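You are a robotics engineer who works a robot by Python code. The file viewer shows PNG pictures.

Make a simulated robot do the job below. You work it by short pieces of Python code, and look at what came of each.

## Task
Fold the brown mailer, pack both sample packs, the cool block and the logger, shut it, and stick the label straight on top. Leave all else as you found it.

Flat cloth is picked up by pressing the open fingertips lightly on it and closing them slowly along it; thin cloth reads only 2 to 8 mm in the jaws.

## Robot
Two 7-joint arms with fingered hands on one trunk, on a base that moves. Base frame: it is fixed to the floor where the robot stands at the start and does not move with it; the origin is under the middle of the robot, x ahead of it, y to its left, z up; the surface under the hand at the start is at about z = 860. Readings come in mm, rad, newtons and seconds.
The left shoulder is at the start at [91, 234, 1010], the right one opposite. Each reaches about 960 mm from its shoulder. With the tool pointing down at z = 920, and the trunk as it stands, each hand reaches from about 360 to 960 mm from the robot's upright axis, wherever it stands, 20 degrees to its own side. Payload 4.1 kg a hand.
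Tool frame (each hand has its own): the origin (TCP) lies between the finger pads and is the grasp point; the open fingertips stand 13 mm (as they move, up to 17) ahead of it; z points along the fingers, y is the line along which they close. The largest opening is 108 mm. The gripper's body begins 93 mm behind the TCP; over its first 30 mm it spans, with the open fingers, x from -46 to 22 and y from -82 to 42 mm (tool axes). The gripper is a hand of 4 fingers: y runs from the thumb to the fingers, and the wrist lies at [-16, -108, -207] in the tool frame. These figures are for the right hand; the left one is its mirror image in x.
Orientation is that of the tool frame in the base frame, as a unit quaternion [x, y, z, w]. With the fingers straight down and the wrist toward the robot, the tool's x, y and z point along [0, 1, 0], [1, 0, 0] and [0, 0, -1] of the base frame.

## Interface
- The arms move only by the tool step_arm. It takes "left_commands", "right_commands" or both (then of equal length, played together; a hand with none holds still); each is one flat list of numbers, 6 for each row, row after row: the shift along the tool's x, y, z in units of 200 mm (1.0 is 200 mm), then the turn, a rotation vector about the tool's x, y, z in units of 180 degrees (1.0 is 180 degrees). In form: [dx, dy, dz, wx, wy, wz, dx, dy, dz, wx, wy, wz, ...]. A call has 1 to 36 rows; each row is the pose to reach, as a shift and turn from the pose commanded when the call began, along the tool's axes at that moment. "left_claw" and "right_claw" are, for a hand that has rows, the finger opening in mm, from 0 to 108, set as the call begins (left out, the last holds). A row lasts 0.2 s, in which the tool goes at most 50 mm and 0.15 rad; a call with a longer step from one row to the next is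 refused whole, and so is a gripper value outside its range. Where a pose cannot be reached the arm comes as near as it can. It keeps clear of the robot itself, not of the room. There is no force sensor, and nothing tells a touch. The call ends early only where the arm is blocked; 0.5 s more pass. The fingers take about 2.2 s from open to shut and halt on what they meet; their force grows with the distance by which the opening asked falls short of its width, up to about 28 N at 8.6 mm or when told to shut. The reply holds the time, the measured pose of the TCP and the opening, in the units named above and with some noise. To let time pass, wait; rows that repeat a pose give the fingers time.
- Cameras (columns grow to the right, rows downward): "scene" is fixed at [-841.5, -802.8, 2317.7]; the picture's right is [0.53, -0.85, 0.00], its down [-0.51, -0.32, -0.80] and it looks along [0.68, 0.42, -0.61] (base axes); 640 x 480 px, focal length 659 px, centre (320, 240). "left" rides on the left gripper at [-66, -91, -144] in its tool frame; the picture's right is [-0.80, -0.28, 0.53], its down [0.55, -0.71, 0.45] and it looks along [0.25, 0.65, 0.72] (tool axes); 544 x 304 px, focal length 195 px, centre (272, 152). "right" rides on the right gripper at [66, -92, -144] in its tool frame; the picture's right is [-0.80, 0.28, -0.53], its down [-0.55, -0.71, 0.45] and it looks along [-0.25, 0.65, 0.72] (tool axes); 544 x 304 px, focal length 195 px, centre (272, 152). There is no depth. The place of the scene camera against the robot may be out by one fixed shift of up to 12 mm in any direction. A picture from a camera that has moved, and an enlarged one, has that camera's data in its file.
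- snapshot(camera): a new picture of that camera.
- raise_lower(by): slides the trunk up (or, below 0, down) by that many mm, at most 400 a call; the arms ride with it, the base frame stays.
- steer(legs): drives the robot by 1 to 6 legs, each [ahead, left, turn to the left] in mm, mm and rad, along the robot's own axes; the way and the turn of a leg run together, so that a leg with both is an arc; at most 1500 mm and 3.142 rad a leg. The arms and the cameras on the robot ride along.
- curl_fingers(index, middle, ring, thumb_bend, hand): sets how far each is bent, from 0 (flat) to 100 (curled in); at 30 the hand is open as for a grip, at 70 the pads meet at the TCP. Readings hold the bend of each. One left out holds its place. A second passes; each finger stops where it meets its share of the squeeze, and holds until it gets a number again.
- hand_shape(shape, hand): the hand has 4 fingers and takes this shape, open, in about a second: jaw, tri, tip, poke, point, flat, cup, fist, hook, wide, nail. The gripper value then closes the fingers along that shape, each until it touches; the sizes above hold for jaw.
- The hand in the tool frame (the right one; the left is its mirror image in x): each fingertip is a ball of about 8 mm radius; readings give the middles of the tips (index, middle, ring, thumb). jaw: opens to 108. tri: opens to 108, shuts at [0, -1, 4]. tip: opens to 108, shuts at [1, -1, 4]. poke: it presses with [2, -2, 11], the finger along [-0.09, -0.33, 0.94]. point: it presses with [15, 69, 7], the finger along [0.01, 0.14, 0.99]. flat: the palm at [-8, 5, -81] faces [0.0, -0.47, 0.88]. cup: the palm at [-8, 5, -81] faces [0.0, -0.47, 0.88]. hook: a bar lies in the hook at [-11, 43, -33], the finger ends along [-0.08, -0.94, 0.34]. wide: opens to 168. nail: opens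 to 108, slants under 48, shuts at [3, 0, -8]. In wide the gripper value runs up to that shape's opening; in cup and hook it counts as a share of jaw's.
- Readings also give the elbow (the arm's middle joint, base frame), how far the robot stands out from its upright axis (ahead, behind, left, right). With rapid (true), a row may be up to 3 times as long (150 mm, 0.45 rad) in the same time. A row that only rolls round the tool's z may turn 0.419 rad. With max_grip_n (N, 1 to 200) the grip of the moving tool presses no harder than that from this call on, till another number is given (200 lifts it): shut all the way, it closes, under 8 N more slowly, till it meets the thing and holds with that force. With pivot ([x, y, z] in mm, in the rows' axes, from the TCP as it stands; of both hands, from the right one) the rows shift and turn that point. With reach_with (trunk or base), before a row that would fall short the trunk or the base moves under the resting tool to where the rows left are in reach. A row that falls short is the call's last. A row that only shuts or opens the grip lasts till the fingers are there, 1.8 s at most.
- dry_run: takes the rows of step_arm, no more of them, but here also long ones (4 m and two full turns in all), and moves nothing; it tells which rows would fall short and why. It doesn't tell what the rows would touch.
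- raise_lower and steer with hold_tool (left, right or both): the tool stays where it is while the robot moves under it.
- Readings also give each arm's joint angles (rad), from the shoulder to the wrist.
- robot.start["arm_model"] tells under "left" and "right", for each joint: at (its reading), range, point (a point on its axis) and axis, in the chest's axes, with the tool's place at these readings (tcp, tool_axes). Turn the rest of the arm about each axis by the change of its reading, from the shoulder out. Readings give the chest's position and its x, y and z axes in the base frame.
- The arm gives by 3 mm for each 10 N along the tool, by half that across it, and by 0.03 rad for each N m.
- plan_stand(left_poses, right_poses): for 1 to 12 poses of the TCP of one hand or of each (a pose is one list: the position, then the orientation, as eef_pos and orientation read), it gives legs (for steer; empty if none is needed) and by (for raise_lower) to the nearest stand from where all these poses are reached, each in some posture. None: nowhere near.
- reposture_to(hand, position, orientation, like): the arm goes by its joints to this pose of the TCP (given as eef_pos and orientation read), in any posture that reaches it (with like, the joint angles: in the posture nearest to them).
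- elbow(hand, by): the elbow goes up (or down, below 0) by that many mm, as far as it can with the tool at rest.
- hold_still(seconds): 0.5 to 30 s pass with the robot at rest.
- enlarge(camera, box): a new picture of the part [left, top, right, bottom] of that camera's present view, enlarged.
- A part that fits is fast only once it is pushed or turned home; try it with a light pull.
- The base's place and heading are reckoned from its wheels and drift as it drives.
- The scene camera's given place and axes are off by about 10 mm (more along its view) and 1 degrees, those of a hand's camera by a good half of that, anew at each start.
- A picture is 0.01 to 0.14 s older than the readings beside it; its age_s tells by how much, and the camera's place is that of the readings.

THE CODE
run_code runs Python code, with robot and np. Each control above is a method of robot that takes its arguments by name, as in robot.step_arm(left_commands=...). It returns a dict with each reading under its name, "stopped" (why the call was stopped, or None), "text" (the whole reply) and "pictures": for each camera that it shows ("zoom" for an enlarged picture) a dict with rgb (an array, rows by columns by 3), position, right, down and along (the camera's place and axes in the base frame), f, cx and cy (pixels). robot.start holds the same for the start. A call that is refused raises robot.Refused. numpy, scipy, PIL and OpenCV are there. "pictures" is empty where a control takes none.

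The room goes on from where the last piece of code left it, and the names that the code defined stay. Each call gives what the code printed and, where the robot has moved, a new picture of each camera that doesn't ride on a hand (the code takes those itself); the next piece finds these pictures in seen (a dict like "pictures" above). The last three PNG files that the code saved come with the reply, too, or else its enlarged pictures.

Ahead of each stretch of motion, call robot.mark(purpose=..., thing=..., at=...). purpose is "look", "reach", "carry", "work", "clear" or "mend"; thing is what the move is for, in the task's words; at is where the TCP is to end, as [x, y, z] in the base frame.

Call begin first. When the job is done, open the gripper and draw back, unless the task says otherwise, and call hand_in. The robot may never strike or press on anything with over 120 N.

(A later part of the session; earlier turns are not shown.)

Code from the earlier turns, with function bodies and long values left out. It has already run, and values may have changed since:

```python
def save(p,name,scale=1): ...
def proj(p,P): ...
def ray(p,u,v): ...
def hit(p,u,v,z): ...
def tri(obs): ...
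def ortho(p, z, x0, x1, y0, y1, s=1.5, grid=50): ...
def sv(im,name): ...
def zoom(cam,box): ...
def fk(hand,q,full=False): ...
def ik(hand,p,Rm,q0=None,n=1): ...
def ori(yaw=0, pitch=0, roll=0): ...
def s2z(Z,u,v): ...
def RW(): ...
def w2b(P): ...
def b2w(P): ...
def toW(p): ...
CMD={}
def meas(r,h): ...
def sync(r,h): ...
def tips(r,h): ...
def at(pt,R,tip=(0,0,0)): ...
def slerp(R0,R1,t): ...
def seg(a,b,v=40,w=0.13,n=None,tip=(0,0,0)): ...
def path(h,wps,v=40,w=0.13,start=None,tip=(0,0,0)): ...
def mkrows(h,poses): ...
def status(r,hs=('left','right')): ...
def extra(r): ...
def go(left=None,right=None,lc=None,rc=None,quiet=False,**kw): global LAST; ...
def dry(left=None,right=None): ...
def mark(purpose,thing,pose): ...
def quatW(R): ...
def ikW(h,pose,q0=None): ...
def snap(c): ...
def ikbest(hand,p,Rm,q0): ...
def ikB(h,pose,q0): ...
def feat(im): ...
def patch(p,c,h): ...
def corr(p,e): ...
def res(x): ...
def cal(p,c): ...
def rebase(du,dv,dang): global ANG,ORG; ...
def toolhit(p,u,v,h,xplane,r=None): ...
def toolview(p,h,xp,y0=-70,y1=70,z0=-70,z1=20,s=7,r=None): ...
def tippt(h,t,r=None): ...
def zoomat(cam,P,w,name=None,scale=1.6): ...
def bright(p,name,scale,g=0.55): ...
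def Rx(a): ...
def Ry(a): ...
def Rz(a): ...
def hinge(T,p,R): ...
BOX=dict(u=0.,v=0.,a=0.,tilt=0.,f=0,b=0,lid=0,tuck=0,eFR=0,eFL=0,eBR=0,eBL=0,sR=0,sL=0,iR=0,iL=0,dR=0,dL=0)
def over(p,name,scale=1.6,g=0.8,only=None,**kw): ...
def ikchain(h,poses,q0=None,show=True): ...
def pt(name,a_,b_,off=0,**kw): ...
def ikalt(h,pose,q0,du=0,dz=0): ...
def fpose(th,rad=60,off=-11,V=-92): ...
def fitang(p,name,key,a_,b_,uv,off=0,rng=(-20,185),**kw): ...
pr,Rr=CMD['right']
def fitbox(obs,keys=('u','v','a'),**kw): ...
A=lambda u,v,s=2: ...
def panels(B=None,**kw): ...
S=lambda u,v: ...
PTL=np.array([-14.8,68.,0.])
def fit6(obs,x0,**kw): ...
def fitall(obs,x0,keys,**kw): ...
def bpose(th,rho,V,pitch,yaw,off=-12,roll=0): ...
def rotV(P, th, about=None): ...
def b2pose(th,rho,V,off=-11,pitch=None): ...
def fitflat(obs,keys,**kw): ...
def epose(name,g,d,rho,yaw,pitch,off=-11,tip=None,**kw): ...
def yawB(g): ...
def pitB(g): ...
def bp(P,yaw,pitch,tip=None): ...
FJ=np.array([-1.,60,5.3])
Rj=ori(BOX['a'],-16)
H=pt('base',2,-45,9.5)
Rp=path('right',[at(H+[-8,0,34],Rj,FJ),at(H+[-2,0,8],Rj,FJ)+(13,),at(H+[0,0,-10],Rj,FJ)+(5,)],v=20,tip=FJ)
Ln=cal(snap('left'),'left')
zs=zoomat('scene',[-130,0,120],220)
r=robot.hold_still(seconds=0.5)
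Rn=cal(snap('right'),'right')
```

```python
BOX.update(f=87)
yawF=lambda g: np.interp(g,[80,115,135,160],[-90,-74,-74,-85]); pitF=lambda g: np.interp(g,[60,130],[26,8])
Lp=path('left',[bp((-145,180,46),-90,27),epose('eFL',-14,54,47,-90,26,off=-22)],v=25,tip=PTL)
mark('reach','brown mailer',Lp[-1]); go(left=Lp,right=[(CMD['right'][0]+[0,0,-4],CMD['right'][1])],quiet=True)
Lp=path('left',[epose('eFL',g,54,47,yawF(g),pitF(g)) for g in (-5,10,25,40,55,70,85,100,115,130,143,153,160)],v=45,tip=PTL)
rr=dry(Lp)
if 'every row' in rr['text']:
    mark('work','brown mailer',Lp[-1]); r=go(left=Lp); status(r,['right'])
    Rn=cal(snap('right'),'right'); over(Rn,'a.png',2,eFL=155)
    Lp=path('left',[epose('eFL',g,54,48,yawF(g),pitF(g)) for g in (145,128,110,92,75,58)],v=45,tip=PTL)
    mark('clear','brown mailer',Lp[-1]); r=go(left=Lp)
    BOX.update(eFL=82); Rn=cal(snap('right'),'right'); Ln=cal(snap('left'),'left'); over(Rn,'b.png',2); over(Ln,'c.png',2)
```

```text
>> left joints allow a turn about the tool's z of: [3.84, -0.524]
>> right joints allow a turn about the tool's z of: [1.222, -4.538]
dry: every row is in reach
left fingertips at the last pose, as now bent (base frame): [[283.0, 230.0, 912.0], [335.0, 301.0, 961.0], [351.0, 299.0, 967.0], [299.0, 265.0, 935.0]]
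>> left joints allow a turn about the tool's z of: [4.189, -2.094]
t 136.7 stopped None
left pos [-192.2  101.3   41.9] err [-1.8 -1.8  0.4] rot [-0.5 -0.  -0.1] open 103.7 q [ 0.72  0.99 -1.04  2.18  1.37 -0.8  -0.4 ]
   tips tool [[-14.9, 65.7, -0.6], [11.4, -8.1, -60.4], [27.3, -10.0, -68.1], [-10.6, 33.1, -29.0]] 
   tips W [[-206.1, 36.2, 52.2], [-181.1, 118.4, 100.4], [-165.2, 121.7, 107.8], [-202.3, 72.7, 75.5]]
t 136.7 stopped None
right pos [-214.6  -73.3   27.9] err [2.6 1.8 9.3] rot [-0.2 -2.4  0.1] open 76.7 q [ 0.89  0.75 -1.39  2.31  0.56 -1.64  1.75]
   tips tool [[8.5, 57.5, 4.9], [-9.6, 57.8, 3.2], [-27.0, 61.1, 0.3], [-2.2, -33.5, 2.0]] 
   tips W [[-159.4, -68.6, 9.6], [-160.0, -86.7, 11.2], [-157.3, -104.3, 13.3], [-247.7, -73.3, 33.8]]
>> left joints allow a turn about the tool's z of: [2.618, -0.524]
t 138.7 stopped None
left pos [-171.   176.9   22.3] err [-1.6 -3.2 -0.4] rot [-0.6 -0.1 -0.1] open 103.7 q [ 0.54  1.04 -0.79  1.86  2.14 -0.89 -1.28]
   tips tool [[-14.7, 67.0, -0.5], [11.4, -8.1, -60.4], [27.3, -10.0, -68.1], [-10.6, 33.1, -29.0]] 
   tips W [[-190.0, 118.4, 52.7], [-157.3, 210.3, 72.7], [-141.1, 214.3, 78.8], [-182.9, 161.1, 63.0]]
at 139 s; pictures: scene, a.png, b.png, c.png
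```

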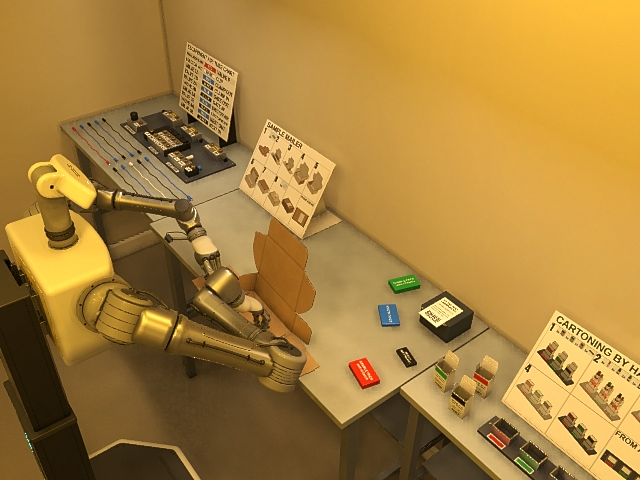

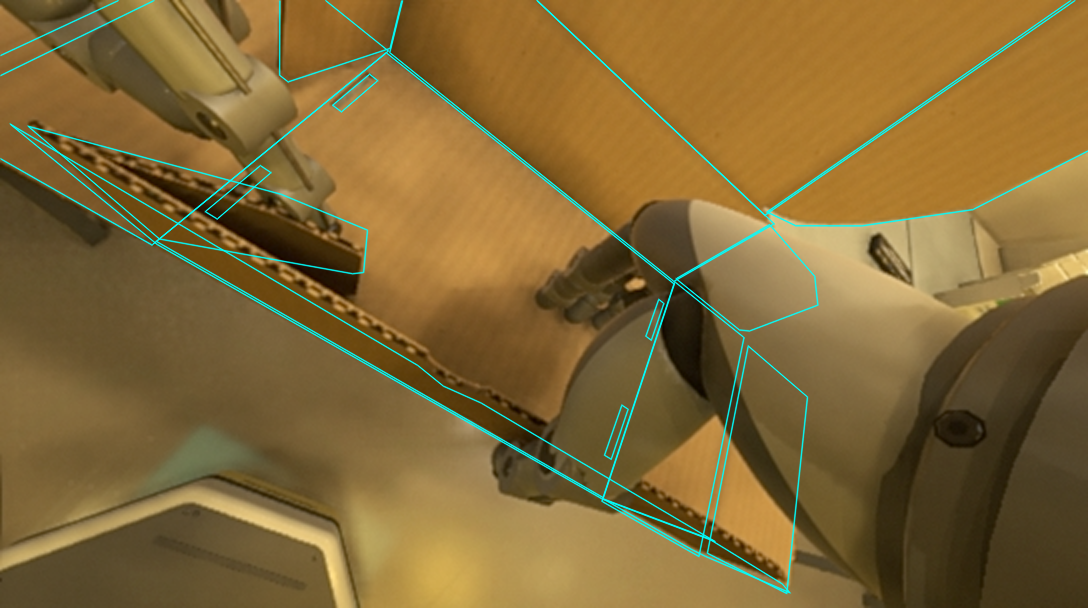

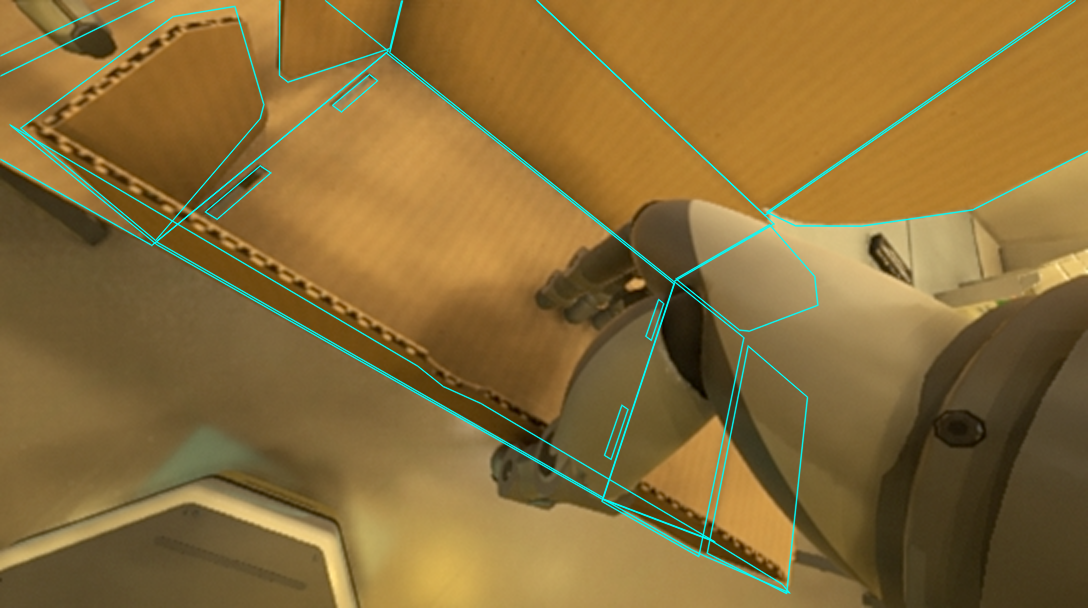

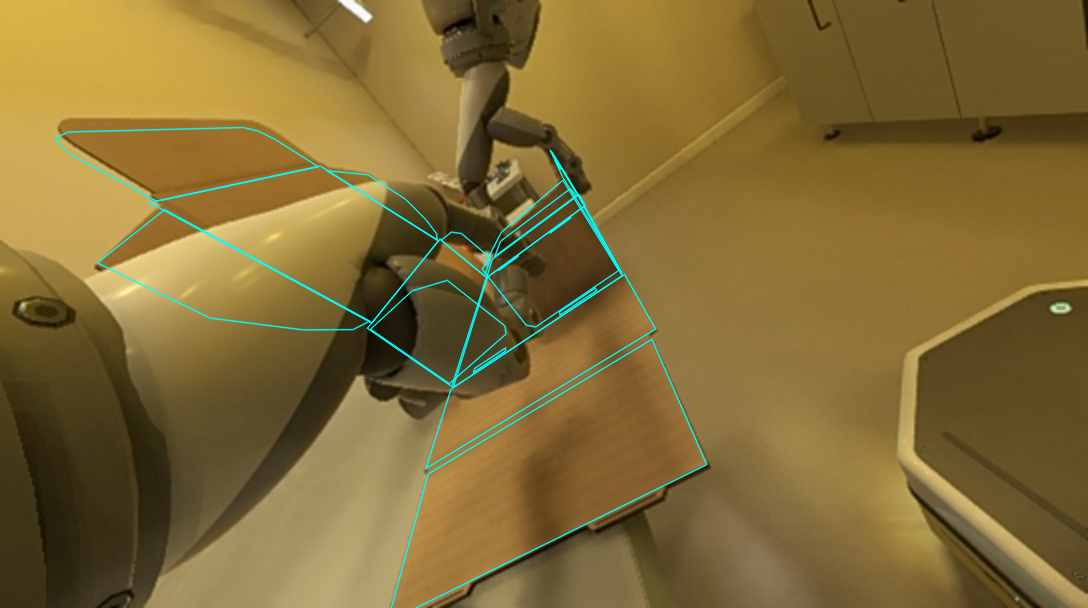

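```python
BOX.update(f=90,eFL=84)
Rs=ori(BOX['a']-90,38)
p1=(pt('base',-58,268,62),Rs)
Lp=path('left',[p1],v=30); rr=dry(Lp)
mark('reach','brown mailer',p1); go(left=Lp,quiet=True)
r=robot.hand_shape(shape='jaw',hand='left'); LAST=r
p2=(pt('base',-58,276,30),ori(BOX['a']-90,40))
r=go(left=seg(CMD['left'],p2,n=5),lc=52)
Ln=cal(snap('left'),'left'); over(Ln,'a.png',2); print(b2w(r['left_elbow']))
zs=zoomat('scene',[-200,230,60],170); over(zs,'b.png')
```

```text
dry: every row is in reach
left fingertips at the last pose, as now bent (base frame): [[320.0, 375.0, 964.0], [383.0, 453.0, 965.0], [400.0, 452.0, 970.0], [342.0, 414.0, 967.0]]
>> left joints allow a turn about the tool's z of: [2.269, -1.047]
>> left joints allow a turn about the tool's z of: [2.094, -1.92]
t 142.5 stopped None
left pos [-202.6  242.9   30. ] err [-3.9 -1.4 -1.5] rot [-0.3  0.5 -0.2] open 51.0 q [ 0.33  1.06 -0.56  1.7   2.46 -1.13 -1.6 ]
   tips tool [[-8.8, 32.3, 4.4], [9.8, 34.5, 4.5], [27.2, 34.5, -0.1], [3.2, -32.2, 2.9]] 
   tips W [[-213.3, 216.2, 47.6], [-194.8, 213.1, 48.8], [-177.2, 214.8, 52.2], [-198.0, 265.3, 6.9]]
[-471.73645943  571.20956682  239.2       ]
at 142 s; pictures: scene, a.png, b.png
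```

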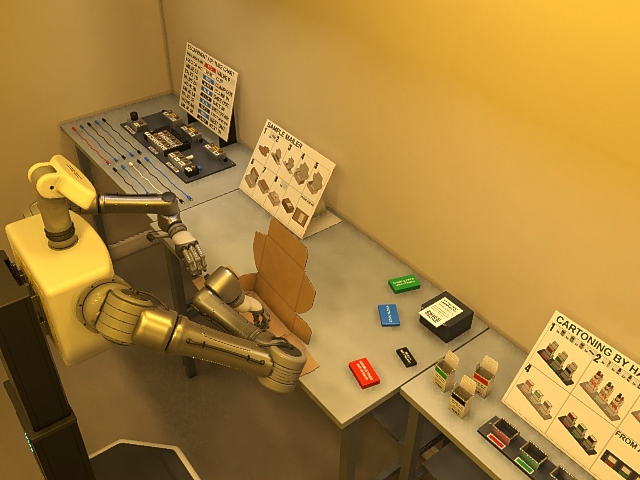

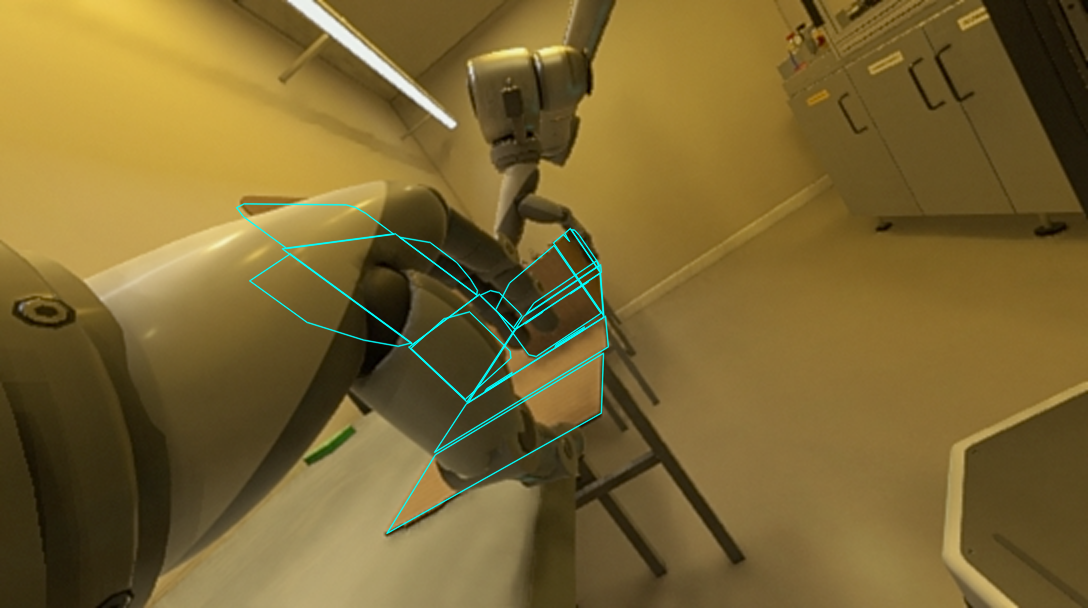

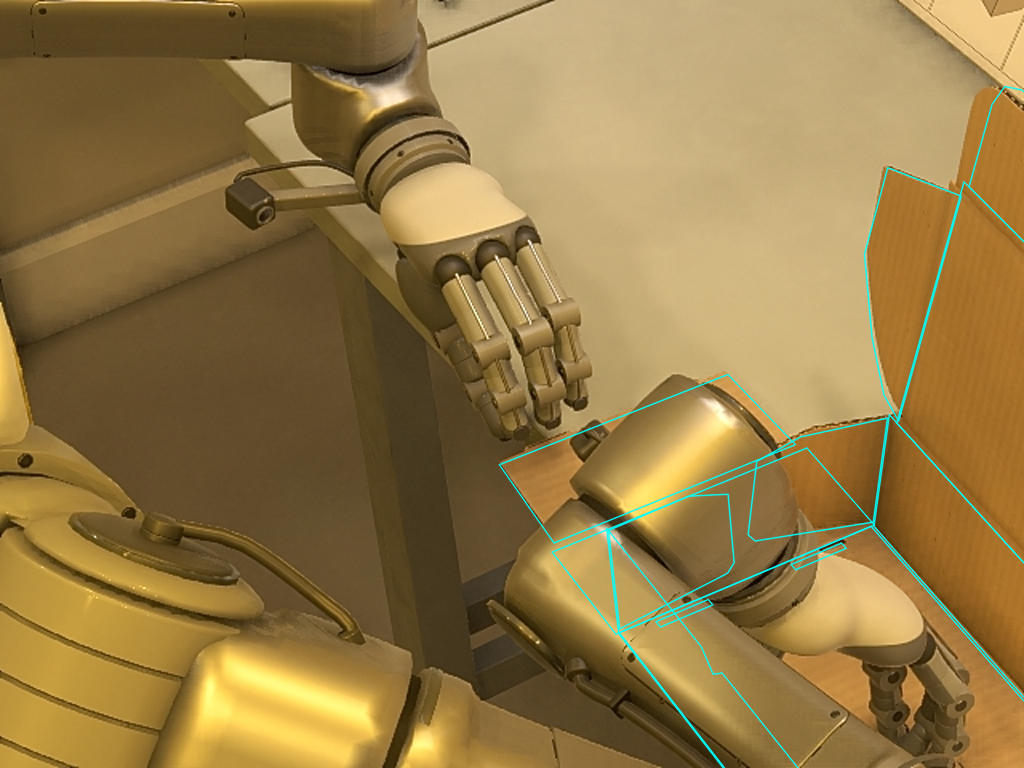

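```python
CMD['left']=(CMD['left'][0]+[-2.8,-1.8,-1.0],CMD['left'][1])
THL=np.array([3.2,-32.2,2.9])
def spose(side,s,i,r_,U,pitch,tip,off=-11):
    sg=1 if side=='L' else -1
    return at(pt('i'+side,U,sg*(198+r_),off,**{'s'+side:s,'i'+side:i}),ori(BOX['a']-sg*90,pitch),tip)
Lp=path('left',[at(pt('base',-58,290,-17),ori(BOX['a']-90,40),THL),at(pt('base',-58,262,-16),ori(BOX['a']-90,40),THL)],v=12,tip=THL)
Lq=[spose('L',s,0.4*s,np.interp(s,[0,45],[60,52]),np.interp(s,[15,90],[-58,-30]),np.interp(s,[20,90],[40,32]),THL) for s in (3,8,14,21,29,37,45,53,61,69,76,83,89)]
rr=dry(Lp+Lq)
if 'every row' in rr['text']:
    mark('reach','brown mailer',Lp[-1]); go(left=Lp,quiet=True)
    mark('work','brown mailer',Lq[-1]); r=go(left=Lq); status(r,['right'])
    BOX.update(sL=89,iL=36,eFL=89,eBL=89)
    Rn=cal(snap('right'),'right'); Ln=cal(snap('left'),'left'); over(Rn,'b.png',2); over(Ln,'c.png',2)
    zs=zoomat('scene',[-160,100,90],150); over(zs,'a.png')
```

```text
dry: every row is in reach
left fingertips at the last pose, as now bent (base frame): [[282.0, 204.0, 1029.0], [299.0, 196.0, 1029.0], [316.0, 191.0, 1033.0], [315.0, 251.0, 996.0]]
>> left joints allow a turn about the tool's z of: [2.269, -1.92]
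>> left joints allow a turn about the tool's z of: [3.142, -0.175]
t 147.1 stopped None
left pos [-189.2   38.9  155.3] err [-0.5  1.1  2.4] rot [-0.4  0.2 -0.1] open 52.2 q [ 0.83  1.02 -0.95  2.16  2.   -0.59 -0.81]
   tips tool [[-8.8, 32.3, 4.4], [10.2, 33.1, 5.0], [27.2, 34.5, -0.1], [2.9, -35.5, 3.2]] 
   tips W [[-200.0, 10.0, 169.0], [-181.1, 7.7, 168.9], [-164.0, 8.0, 173.9], [-184.3, 66.8, 133.5]]
t 147.1 stopped None
right pos [-214.6  -73.2   27.9] err [2.6 1.9 9.3] rot [-0.1 -2.3  0.1] open 76.8 q [ 0.89  0.75 -1.39  2.31  0.57 -1.64  1.75]
   tips tool [[7.6, 56.7, 5.0], [-11.1, 57.8, 3.1], [-27.0, 61.1, 0.3], [-3.6, -34.9, 0.6]] 
   tips W [[-160.3, -69.3, 9.6], [-160.0, -88.0, 11.2], [-157.2, -104.2, 13.1], [-248.8, -74.5, 35.6]]
at 147 s; pictures: scene, b.png, c.png, a.png
```

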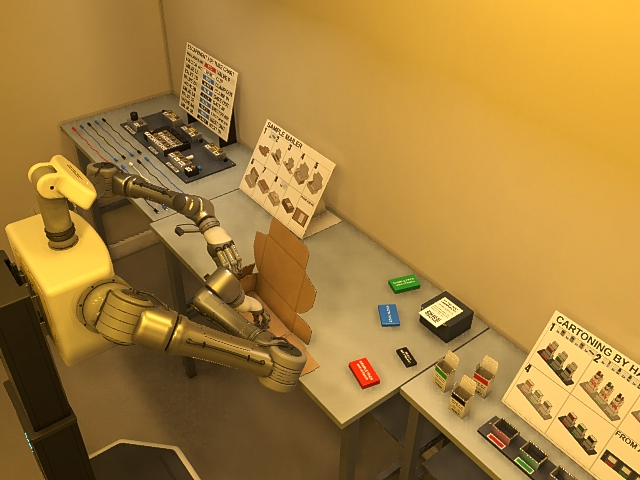

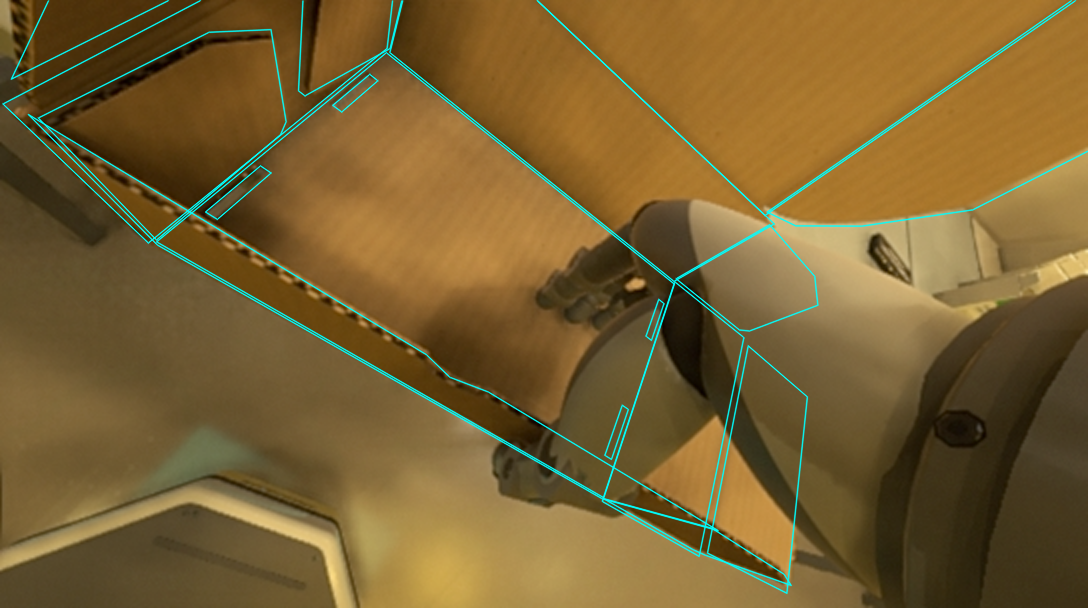

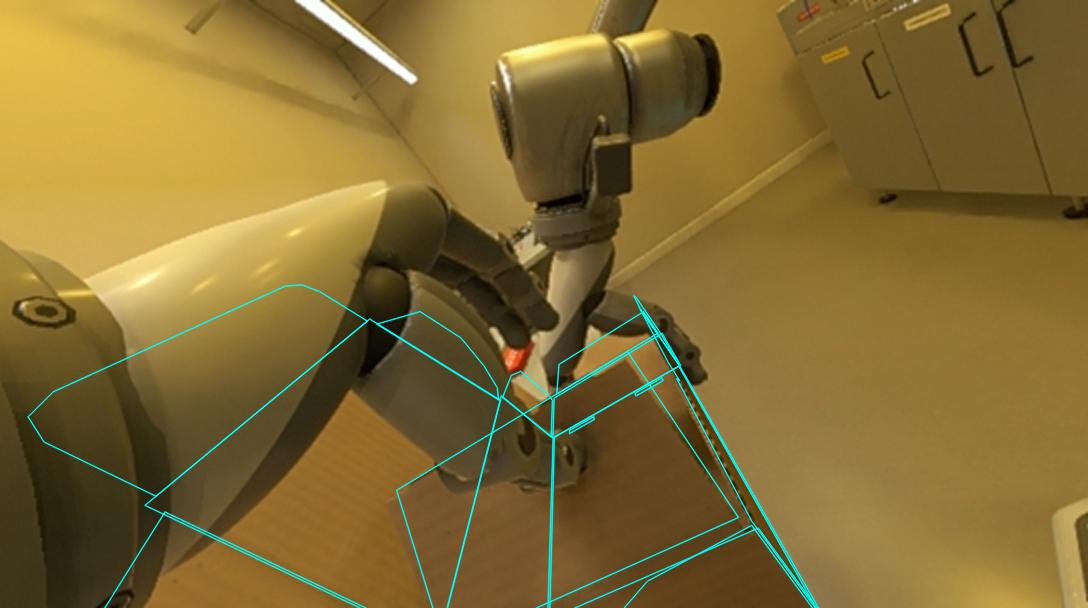

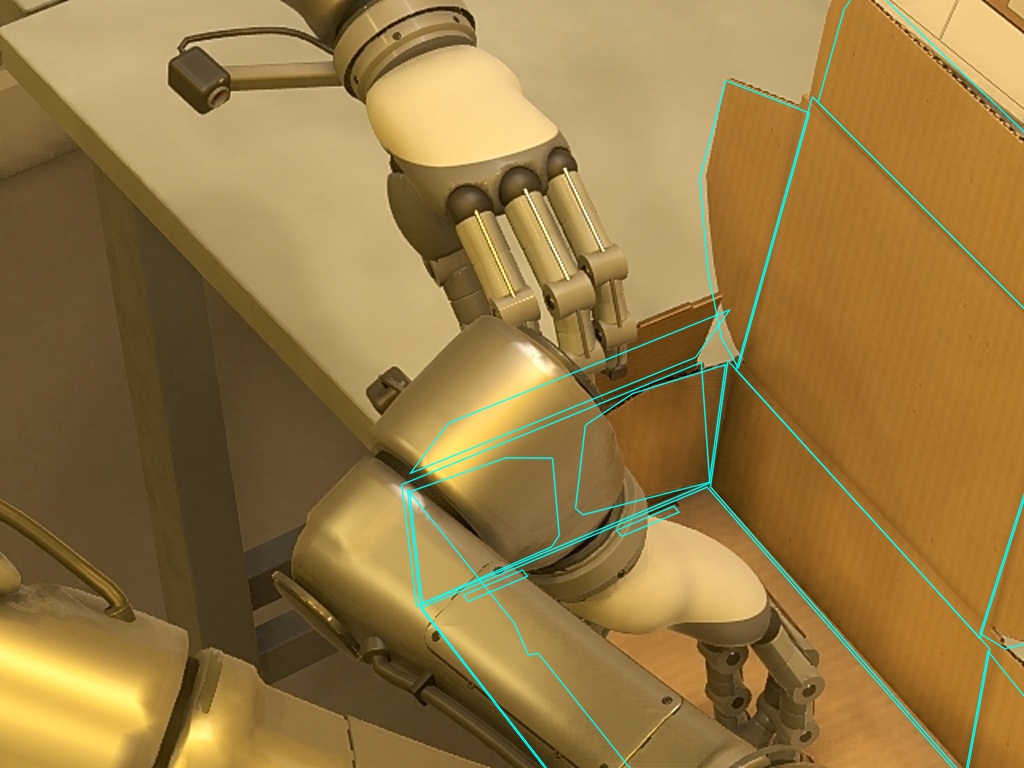

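```python
Lq=[spose('L',90,i,52,np.interp(i,[36,100],[-30,-14]),32,THL) for i in (45,55,65,75,85,95,104)]
rr=dry(Lq)
if 'every row' in rr['text']:
    mark('work','brown mailer',Lq[-1]); r=go(left=Lq)
    BOX.update(sL=90,iL=100)
    Rn=cal(snap('right'),'right'); Ln=cal(snap('left'),'left'); over(Rn,'b.png',2); over(Ln,'c.png',2)
    zs=zoomat('scene',[-160,100,90],130); over(zs,'a.png')
```

```text
dry: every row is in reach
left fingertips at the last pose, as now bent (base frame): [[281.0, 163.0, 976.0], [298.0, 155.0, 976.0], [316.0, 149.0, 980.0], [316.0, 211.0, 941.0]]
>> left joints allow a turn about the tool's z of: [3.142, -0.175]
t 149.0 stopped None
left pos [-174.5   -0.8  104. ] err [0.4 0.5 3.7] rot [-0.5  0.1 -0. ] open 49.5 q [ 0.83  0.88 -1.04  2.04  1.92 -0.55 -0.84]
   tips tool [[-8.8, 32.3, 4.4], [10.2, 33.1, 5.0], [27.2, 34.5, -0.1], [2.7, -30.8, 3.2]] 
   tips W [[-185.4, -29.7, 117.7], [-166.5, -32.0, 117.6], [-149.4, -31.6, 122.6], [-170.2, 23.2, 84.7]]
at 149 s; pictures: scene, b.png, c.png, a.png
```

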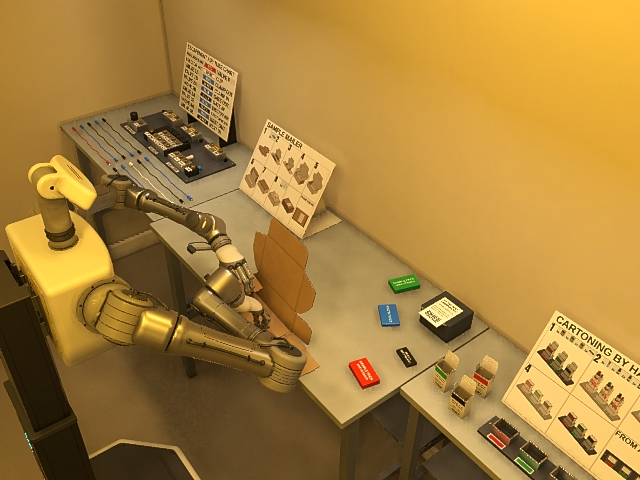

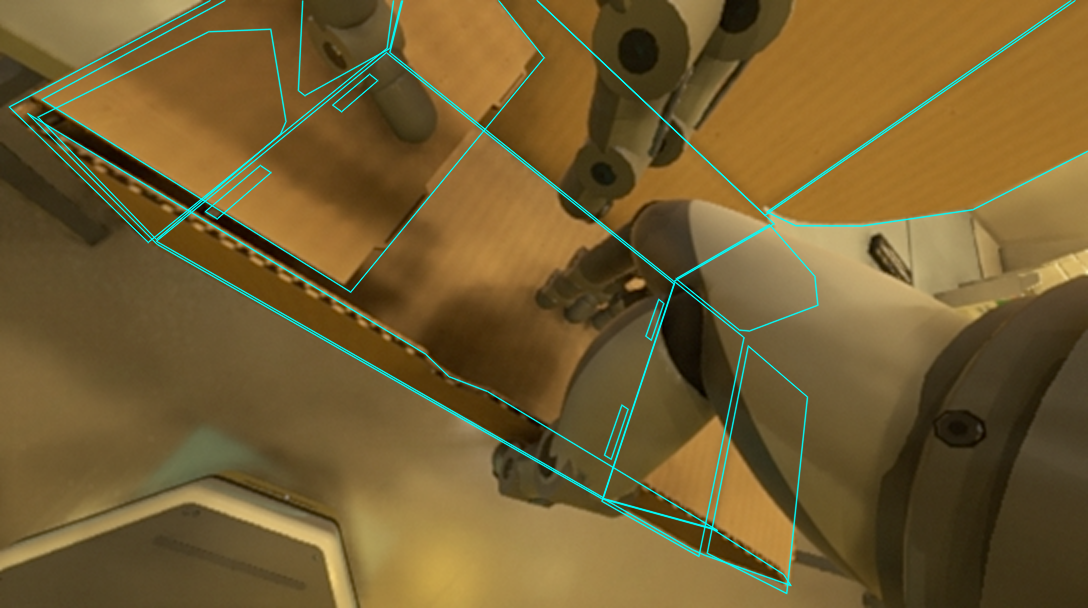

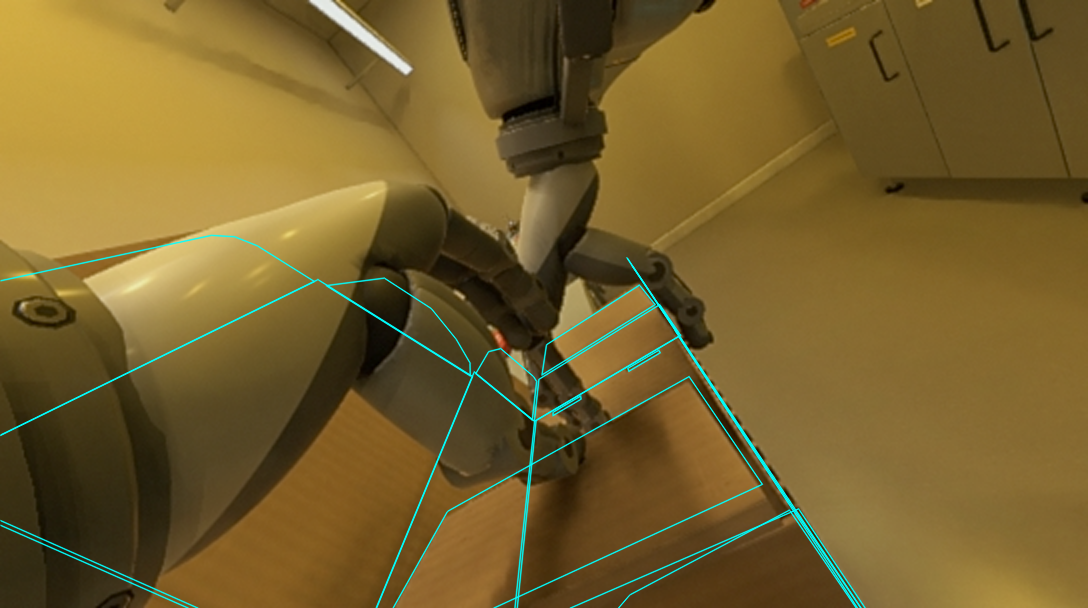

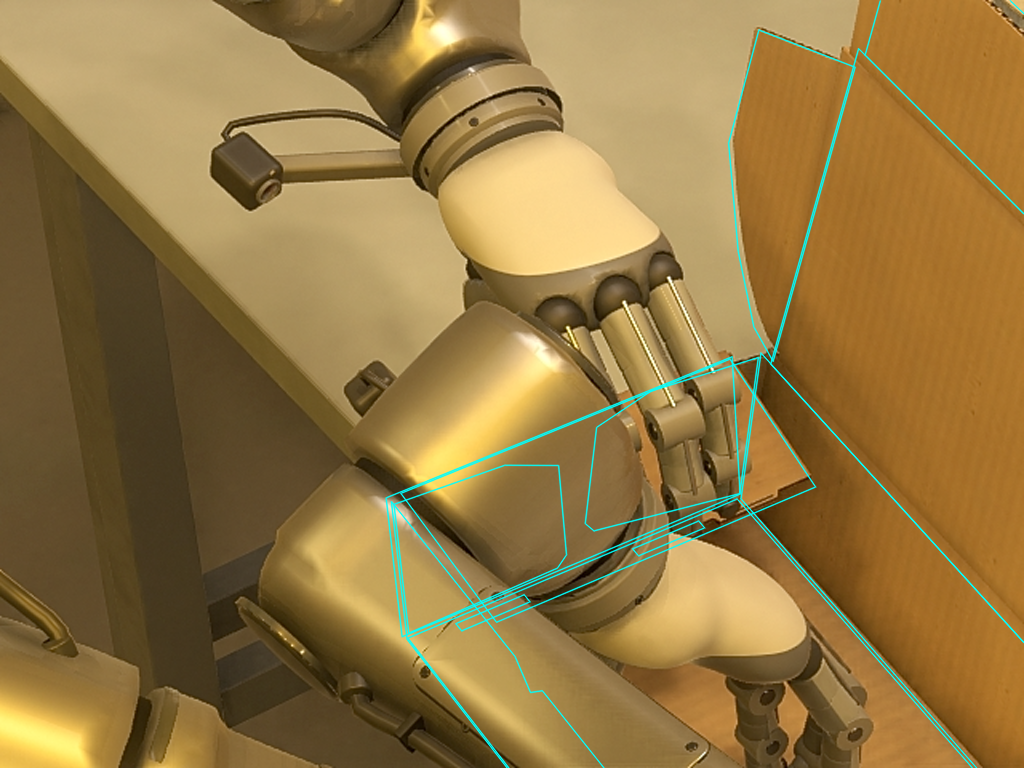

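```python
Lq=[spose('L',s,i,52,-14,p,THL) for s,i,p in ((88,88,32),(83,77,33),(76,68,34),(68,60,36),(59,53,38),(50,47,40))]
FL=np.array([0.,33,4.5])
c=Lq[-1]
Lq+=path('left',[(c[0]+[3,35,16],ori(BOX['a']-90,41)),(c[0]+[10,80,0],ori(BOX['a']-90,42))],start=c,v=25)
rr=dry(Lq)
if 'every row' in rr['text']:
    mark('clear','brown mailer',Lq[-1]); r=go(left=Lq)
    BOX.update(sL=55,iL=52,eFL=84,eBL=82)
    Rn=cal(snap('right'),'right'); Ln=cal(snap('left'),'left'); over(Rn,'b.png',2); over(Ln,'c.png',2)
    zs=zoomat('scene',[-160,130,90],130); over(zs,'a.png')
```

```text
dry: every row is in reach
left fingertips at the last pose, as now bent (base frame): [[366.0, 345.0, 1022.0], [383.0, 336.0, 1021.0], [401.0, 331.0, 1025.0], [397.0, 385.0, 978.0]]
>> left joints allow a turn about the tool's z of: [2.443, -0.873]
t 151.9 stopped None
left pos [-156.6  196.7  142.1] err [0.3 1.4 0. ] rot [-0.6  0.1 -0.1] open 51.1 q [ 0.5   1.08 -0.52  1.81  2.49 -1.06 -1.37]
   tips tool [[-8.8, 32.3, 4.4], [10.2, 33.1, 5.0], [27.2, 34.5, -0.1], [2.6, -35.6, 2.2]] 
   tips W [[-167.2, 170.7, 160.7], [-148.4, 168.3, 160.8], [-131.2, 169.6, 165.5], [-152.2, 221.2, 116.4]]
at 152 s; pictures: scene, b.png, c.png, a.png
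```

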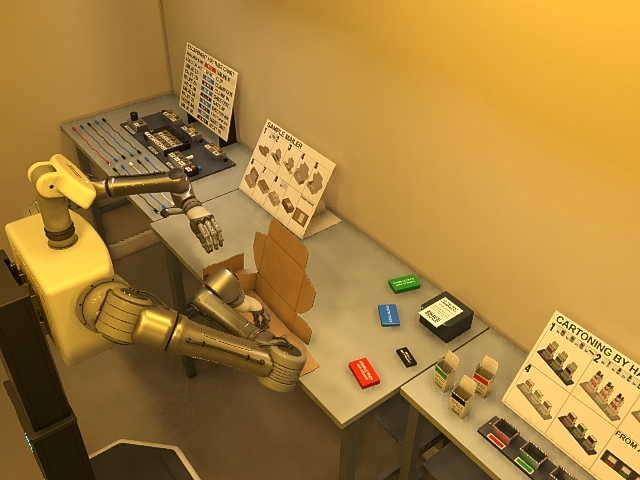

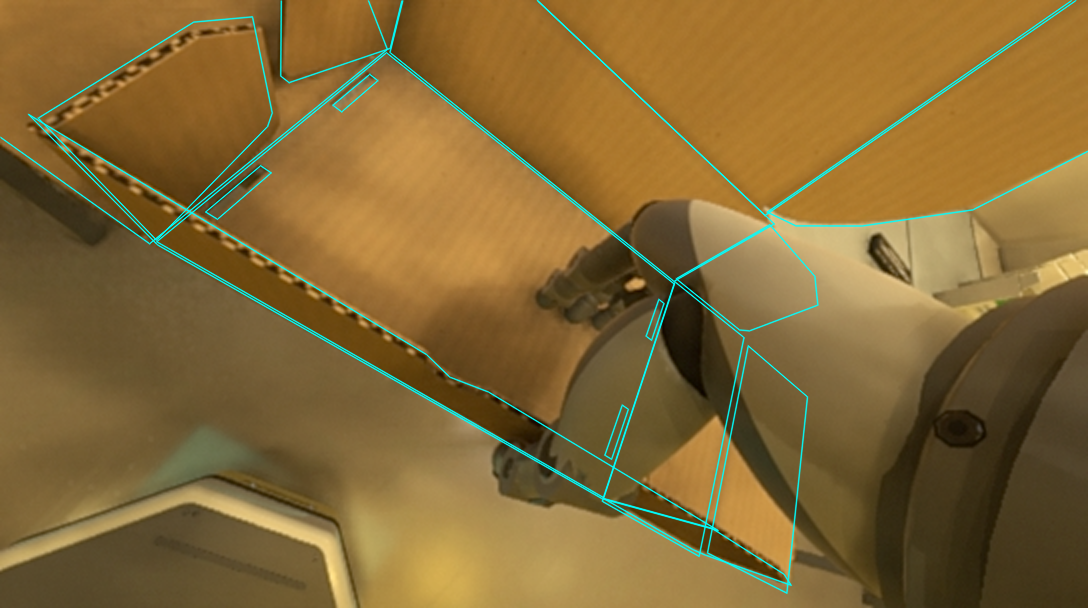

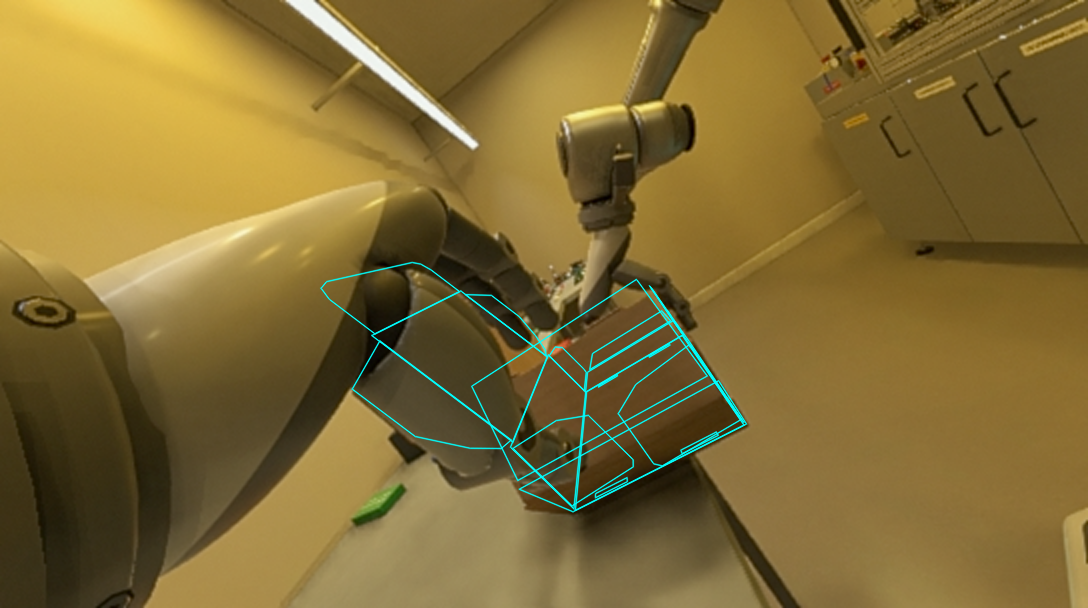

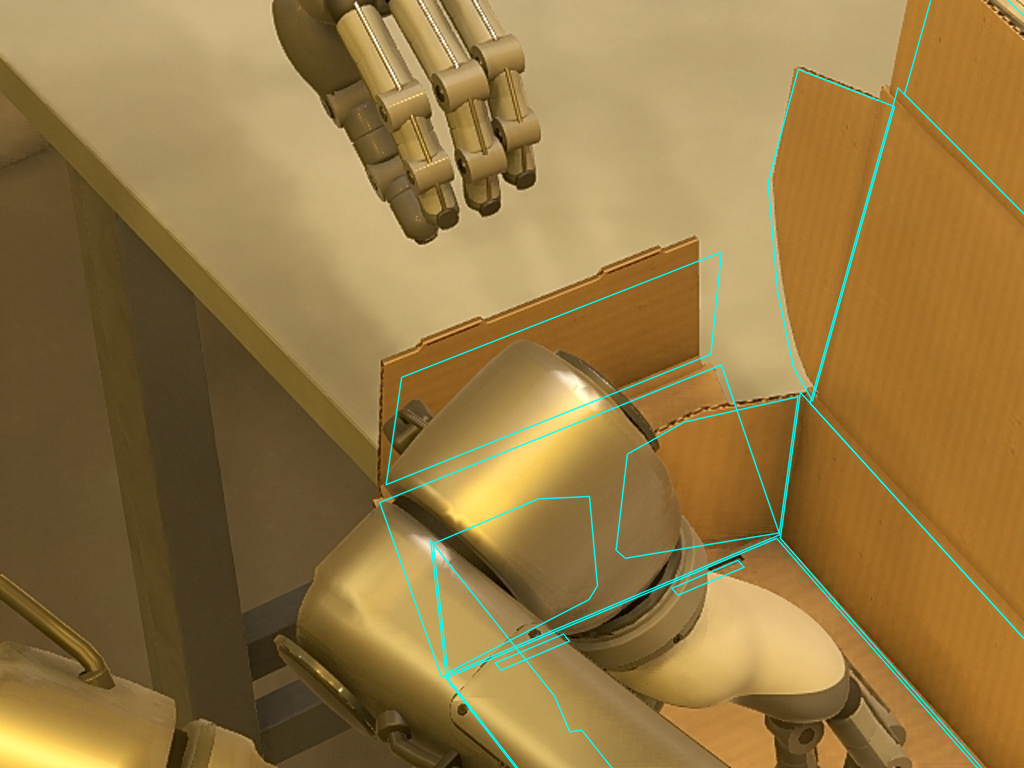

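```python
import inspect
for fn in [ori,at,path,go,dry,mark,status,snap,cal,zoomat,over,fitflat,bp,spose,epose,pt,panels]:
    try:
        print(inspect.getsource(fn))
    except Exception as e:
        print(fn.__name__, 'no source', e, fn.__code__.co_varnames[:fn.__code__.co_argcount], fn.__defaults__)
print(BOX)
```

```text
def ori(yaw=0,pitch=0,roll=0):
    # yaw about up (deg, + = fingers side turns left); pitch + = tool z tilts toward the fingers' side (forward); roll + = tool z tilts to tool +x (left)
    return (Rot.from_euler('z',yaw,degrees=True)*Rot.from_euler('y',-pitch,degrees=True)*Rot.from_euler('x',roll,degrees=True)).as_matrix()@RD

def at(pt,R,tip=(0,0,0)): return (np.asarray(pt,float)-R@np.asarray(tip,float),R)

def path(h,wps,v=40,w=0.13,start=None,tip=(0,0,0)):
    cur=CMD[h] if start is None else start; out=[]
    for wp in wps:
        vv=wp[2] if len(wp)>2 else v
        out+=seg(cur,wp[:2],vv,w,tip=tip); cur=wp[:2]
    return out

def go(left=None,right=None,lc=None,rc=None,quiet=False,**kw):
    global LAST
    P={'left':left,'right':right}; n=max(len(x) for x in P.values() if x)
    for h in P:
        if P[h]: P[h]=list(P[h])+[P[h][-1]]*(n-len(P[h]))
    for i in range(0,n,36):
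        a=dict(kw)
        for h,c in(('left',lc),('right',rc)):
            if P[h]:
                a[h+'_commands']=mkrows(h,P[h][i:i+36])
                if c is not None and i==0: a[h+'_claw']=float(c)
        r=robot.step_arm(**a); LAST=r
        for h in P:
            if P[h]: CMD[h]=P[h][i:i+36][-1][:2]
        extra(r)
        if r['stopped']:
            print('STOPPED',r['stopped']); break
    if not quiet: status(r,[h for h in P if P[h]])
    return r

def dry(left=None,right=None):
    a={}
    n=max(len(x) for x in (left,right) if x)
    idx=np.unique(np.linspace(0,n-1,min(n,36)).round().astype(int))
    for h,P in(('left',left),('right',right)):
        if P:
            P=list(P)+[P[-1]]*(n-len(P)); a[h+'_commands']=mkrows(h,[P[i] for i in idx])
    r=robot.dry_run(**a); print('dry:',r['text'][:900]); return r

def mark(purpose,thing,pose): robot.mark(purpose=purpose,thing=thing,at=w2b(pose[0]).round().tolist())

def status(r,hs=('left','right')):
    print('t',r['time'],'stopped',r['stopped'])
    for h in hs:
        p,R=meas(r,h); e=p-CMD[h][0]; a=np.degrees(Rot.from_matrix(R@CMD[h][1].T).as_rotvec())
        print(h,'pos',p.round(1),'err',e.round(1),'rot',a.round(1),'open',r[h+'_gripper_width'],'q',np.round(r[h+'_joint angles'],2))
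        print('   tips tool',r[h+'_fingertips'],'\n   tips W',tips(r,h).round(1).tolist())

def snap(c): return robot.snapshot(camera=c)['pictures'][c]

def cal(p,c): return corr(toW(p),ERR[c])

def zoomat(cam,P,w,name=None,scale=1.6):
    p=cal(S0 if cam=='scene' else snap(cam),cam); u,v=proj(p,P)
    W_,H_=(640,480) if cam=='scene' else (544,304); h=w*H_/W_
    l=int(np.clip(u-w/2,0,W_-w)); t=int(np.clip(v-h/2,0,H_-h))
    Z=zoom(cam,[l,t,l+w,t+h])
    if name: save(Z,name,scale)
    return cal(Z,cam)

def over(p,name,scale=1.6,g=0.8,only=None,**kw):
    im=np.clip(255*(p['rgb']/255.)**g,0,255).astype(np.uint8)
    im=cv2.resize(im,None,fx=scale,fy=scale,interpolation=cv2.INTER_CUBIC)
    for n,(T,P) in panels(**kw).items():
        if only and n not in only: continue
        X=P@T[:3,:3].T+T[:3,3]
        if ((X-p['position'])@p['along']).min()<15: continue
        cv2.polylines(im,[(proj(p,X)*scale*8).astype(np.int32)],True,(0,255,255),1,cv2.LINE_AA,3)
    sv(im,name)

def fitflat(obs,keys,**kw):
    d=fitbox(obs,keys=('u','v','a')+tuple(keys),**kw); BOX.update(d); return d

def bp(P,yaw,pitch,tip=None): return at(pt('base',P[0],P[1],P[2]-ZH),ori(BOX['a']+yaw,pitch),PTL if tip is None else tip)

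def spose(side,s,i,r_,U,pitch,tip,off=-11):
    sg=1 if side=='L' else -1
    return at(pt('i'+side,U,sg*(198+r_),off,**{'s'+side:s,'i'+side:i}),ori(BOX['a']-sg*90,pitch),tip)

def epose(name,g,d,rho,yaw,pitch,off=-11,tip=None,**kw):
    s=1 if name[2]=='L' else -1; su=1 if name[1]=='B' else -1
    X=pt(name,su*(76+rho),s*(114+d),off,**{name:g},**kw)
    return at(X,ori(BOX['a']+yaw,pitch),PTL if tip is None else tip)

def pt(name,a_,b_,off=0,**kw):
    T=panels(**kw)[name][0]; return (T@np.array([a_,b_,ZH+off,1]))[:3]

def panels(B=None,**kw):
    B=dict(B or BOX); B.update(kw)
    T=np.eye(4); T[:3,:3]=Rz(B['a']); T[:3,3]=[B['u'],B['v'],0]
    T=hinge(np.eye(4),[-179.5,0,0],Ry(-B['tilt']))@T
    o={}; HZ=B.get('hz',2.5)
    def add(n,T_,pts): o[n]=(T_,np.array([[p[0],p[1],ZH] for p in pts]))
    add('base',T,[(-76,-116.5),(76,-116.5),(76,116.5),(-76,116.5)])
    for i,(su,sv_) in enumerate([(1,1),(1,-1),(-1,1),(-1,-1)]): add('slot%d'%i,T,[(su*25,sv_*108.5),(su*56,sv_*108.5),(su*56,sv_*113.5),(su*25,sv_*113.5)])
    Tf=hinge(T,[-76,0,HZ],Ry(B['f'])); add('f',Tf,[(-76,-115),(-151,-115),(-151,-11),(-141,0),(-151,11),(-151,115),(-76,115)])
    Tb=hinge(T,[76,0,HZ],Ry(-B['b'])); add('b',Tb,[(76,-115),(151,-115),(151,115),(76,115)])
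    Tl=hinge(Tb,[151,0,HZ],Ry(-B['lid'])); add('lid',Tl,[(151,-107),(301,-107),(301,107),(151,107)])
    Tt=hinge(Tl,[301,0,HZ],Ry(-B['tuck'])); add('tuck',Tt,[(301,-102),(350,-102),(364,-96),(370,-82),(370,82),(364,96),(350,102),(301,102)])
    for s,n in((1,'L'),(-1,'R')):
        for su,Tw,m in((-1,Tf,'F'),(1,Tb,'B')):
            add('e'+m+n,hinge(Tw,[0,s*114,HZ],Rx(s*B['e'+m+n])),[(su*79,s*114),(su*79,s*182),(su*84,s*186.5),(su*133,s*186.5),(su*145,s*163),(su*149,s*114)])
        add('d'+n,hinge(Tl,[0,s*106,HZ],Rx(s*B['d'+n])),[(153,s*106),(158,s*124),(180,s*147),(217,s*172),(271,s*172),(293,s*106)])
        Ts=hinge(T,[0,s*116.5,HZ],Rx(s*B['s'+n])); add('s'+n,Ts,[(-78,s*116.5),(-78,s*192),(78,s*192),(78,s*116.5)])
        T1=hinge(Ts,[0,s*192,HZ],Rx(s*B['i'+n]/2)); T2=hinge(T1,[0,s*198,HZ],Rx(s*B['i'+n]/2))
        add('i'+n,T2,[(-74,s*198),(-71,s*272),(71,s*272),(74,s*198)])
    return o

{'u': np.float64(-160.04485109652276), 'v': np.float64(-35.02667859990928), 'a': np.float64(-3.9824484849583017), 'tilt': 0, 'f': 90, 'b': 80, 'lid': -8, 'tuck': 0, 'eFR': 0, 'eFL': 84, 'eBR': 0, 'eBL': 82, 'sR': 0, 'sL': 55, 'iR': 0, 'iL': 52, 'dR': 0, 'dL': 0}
at 152 s; pictures: none, as the robot has not moved
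```

```python
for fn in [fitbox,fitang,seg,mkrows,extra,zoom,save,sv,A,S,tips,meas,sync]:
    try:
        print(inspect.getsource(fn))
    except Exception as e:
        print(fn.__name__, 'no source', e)
S0=snap('scene')
zs=zoomat('scene',pt('base',0,60,50),130,'zs')
pl=cal(snap('left'),'left'); pr=cal(snap('right'),'right')
over(zs,'o1',1.6,sL=49,iL=50); over(pl,'o2',2,sL=49,iL=50); over(pr,'o3',2,sL=49,iL=50)
```

```text
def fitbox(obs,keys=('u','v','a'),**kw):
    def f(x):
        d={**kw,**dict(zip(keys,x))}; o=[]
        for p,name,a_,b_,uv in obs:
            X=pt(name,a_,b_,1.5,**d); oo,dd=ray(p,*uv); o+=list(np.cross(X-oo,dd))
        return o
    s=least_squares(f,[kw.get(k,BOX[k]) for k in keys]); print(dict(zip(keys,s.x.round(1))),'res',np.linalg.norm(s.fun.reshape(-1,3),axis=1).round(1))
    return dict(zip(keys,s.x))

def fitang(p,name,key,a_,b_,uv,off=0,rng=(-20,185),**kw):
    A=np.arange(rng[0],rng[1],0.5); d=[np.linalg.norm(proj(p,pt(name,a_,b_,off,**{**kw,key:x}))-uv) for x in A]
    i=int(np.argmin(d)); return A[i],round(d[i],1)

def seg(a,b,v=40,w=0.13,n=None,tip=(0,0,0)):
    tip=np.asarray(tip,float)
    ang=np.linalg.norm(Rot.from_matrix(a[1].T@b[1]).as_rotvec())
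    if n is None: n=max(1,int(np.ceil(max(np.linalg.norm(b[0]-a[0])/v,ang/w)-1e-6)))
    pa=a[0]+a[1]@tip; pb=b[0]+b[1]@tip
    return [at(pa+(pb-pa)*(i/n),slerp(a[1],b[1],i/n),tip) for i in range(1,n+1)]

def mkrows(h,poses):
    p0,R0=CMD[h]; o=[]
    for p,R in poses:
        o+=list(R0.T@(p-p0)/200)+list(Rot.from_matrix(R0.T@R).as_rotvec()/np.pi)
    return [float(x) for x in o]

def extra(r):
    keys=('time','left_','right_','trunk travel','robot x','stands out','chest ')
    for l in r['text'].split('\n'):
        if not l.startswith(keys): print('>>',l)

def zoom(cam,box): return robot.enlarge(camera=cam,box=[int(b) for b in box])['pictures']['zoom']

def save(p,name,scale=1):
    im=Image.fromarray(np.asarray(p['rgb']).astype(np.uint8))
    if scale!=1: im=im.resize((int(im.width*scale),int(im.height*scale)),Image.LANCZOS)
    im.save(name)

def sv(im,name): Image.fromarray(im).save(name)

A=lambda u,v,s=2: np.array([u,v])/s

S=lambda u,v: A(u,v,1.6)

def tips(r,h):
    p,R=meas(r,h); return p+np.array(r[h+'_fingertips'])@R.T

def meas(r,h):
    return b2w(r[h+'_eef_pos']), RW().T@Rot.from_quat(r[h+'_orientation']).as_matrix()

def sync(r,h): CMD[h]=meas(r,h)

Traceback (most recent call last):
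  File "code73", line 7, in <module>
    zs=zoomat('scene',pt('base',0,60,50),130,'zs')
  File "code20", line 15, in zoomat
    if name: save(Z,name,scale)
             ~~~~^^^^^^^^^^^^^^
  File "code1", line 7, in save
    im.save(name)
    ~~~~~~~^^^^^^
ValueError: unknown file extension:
at 152 s; pictures: 297_zoom.png
```

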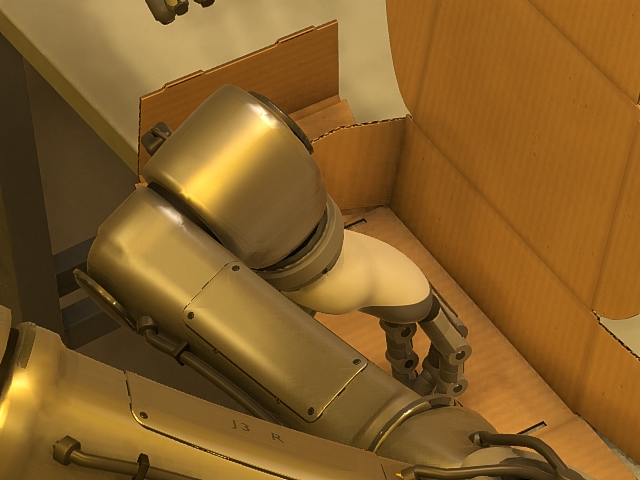

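```python
zs=zoomat('scene',pt('base',0,110,80),130,'zs.png')
pl=cal(snap('left'),'left'); pr=cal(snap('right'),'right')
over(zs,'o1.png',1.6,sL=49,iL=50); over(pl,'o2.png',2,sL=49,iL=50); over(pr,'o3.png',2,sL=49,iL=50)
```

```text
at 152 s; pictures: o1.png, o2.png, o3.png
```

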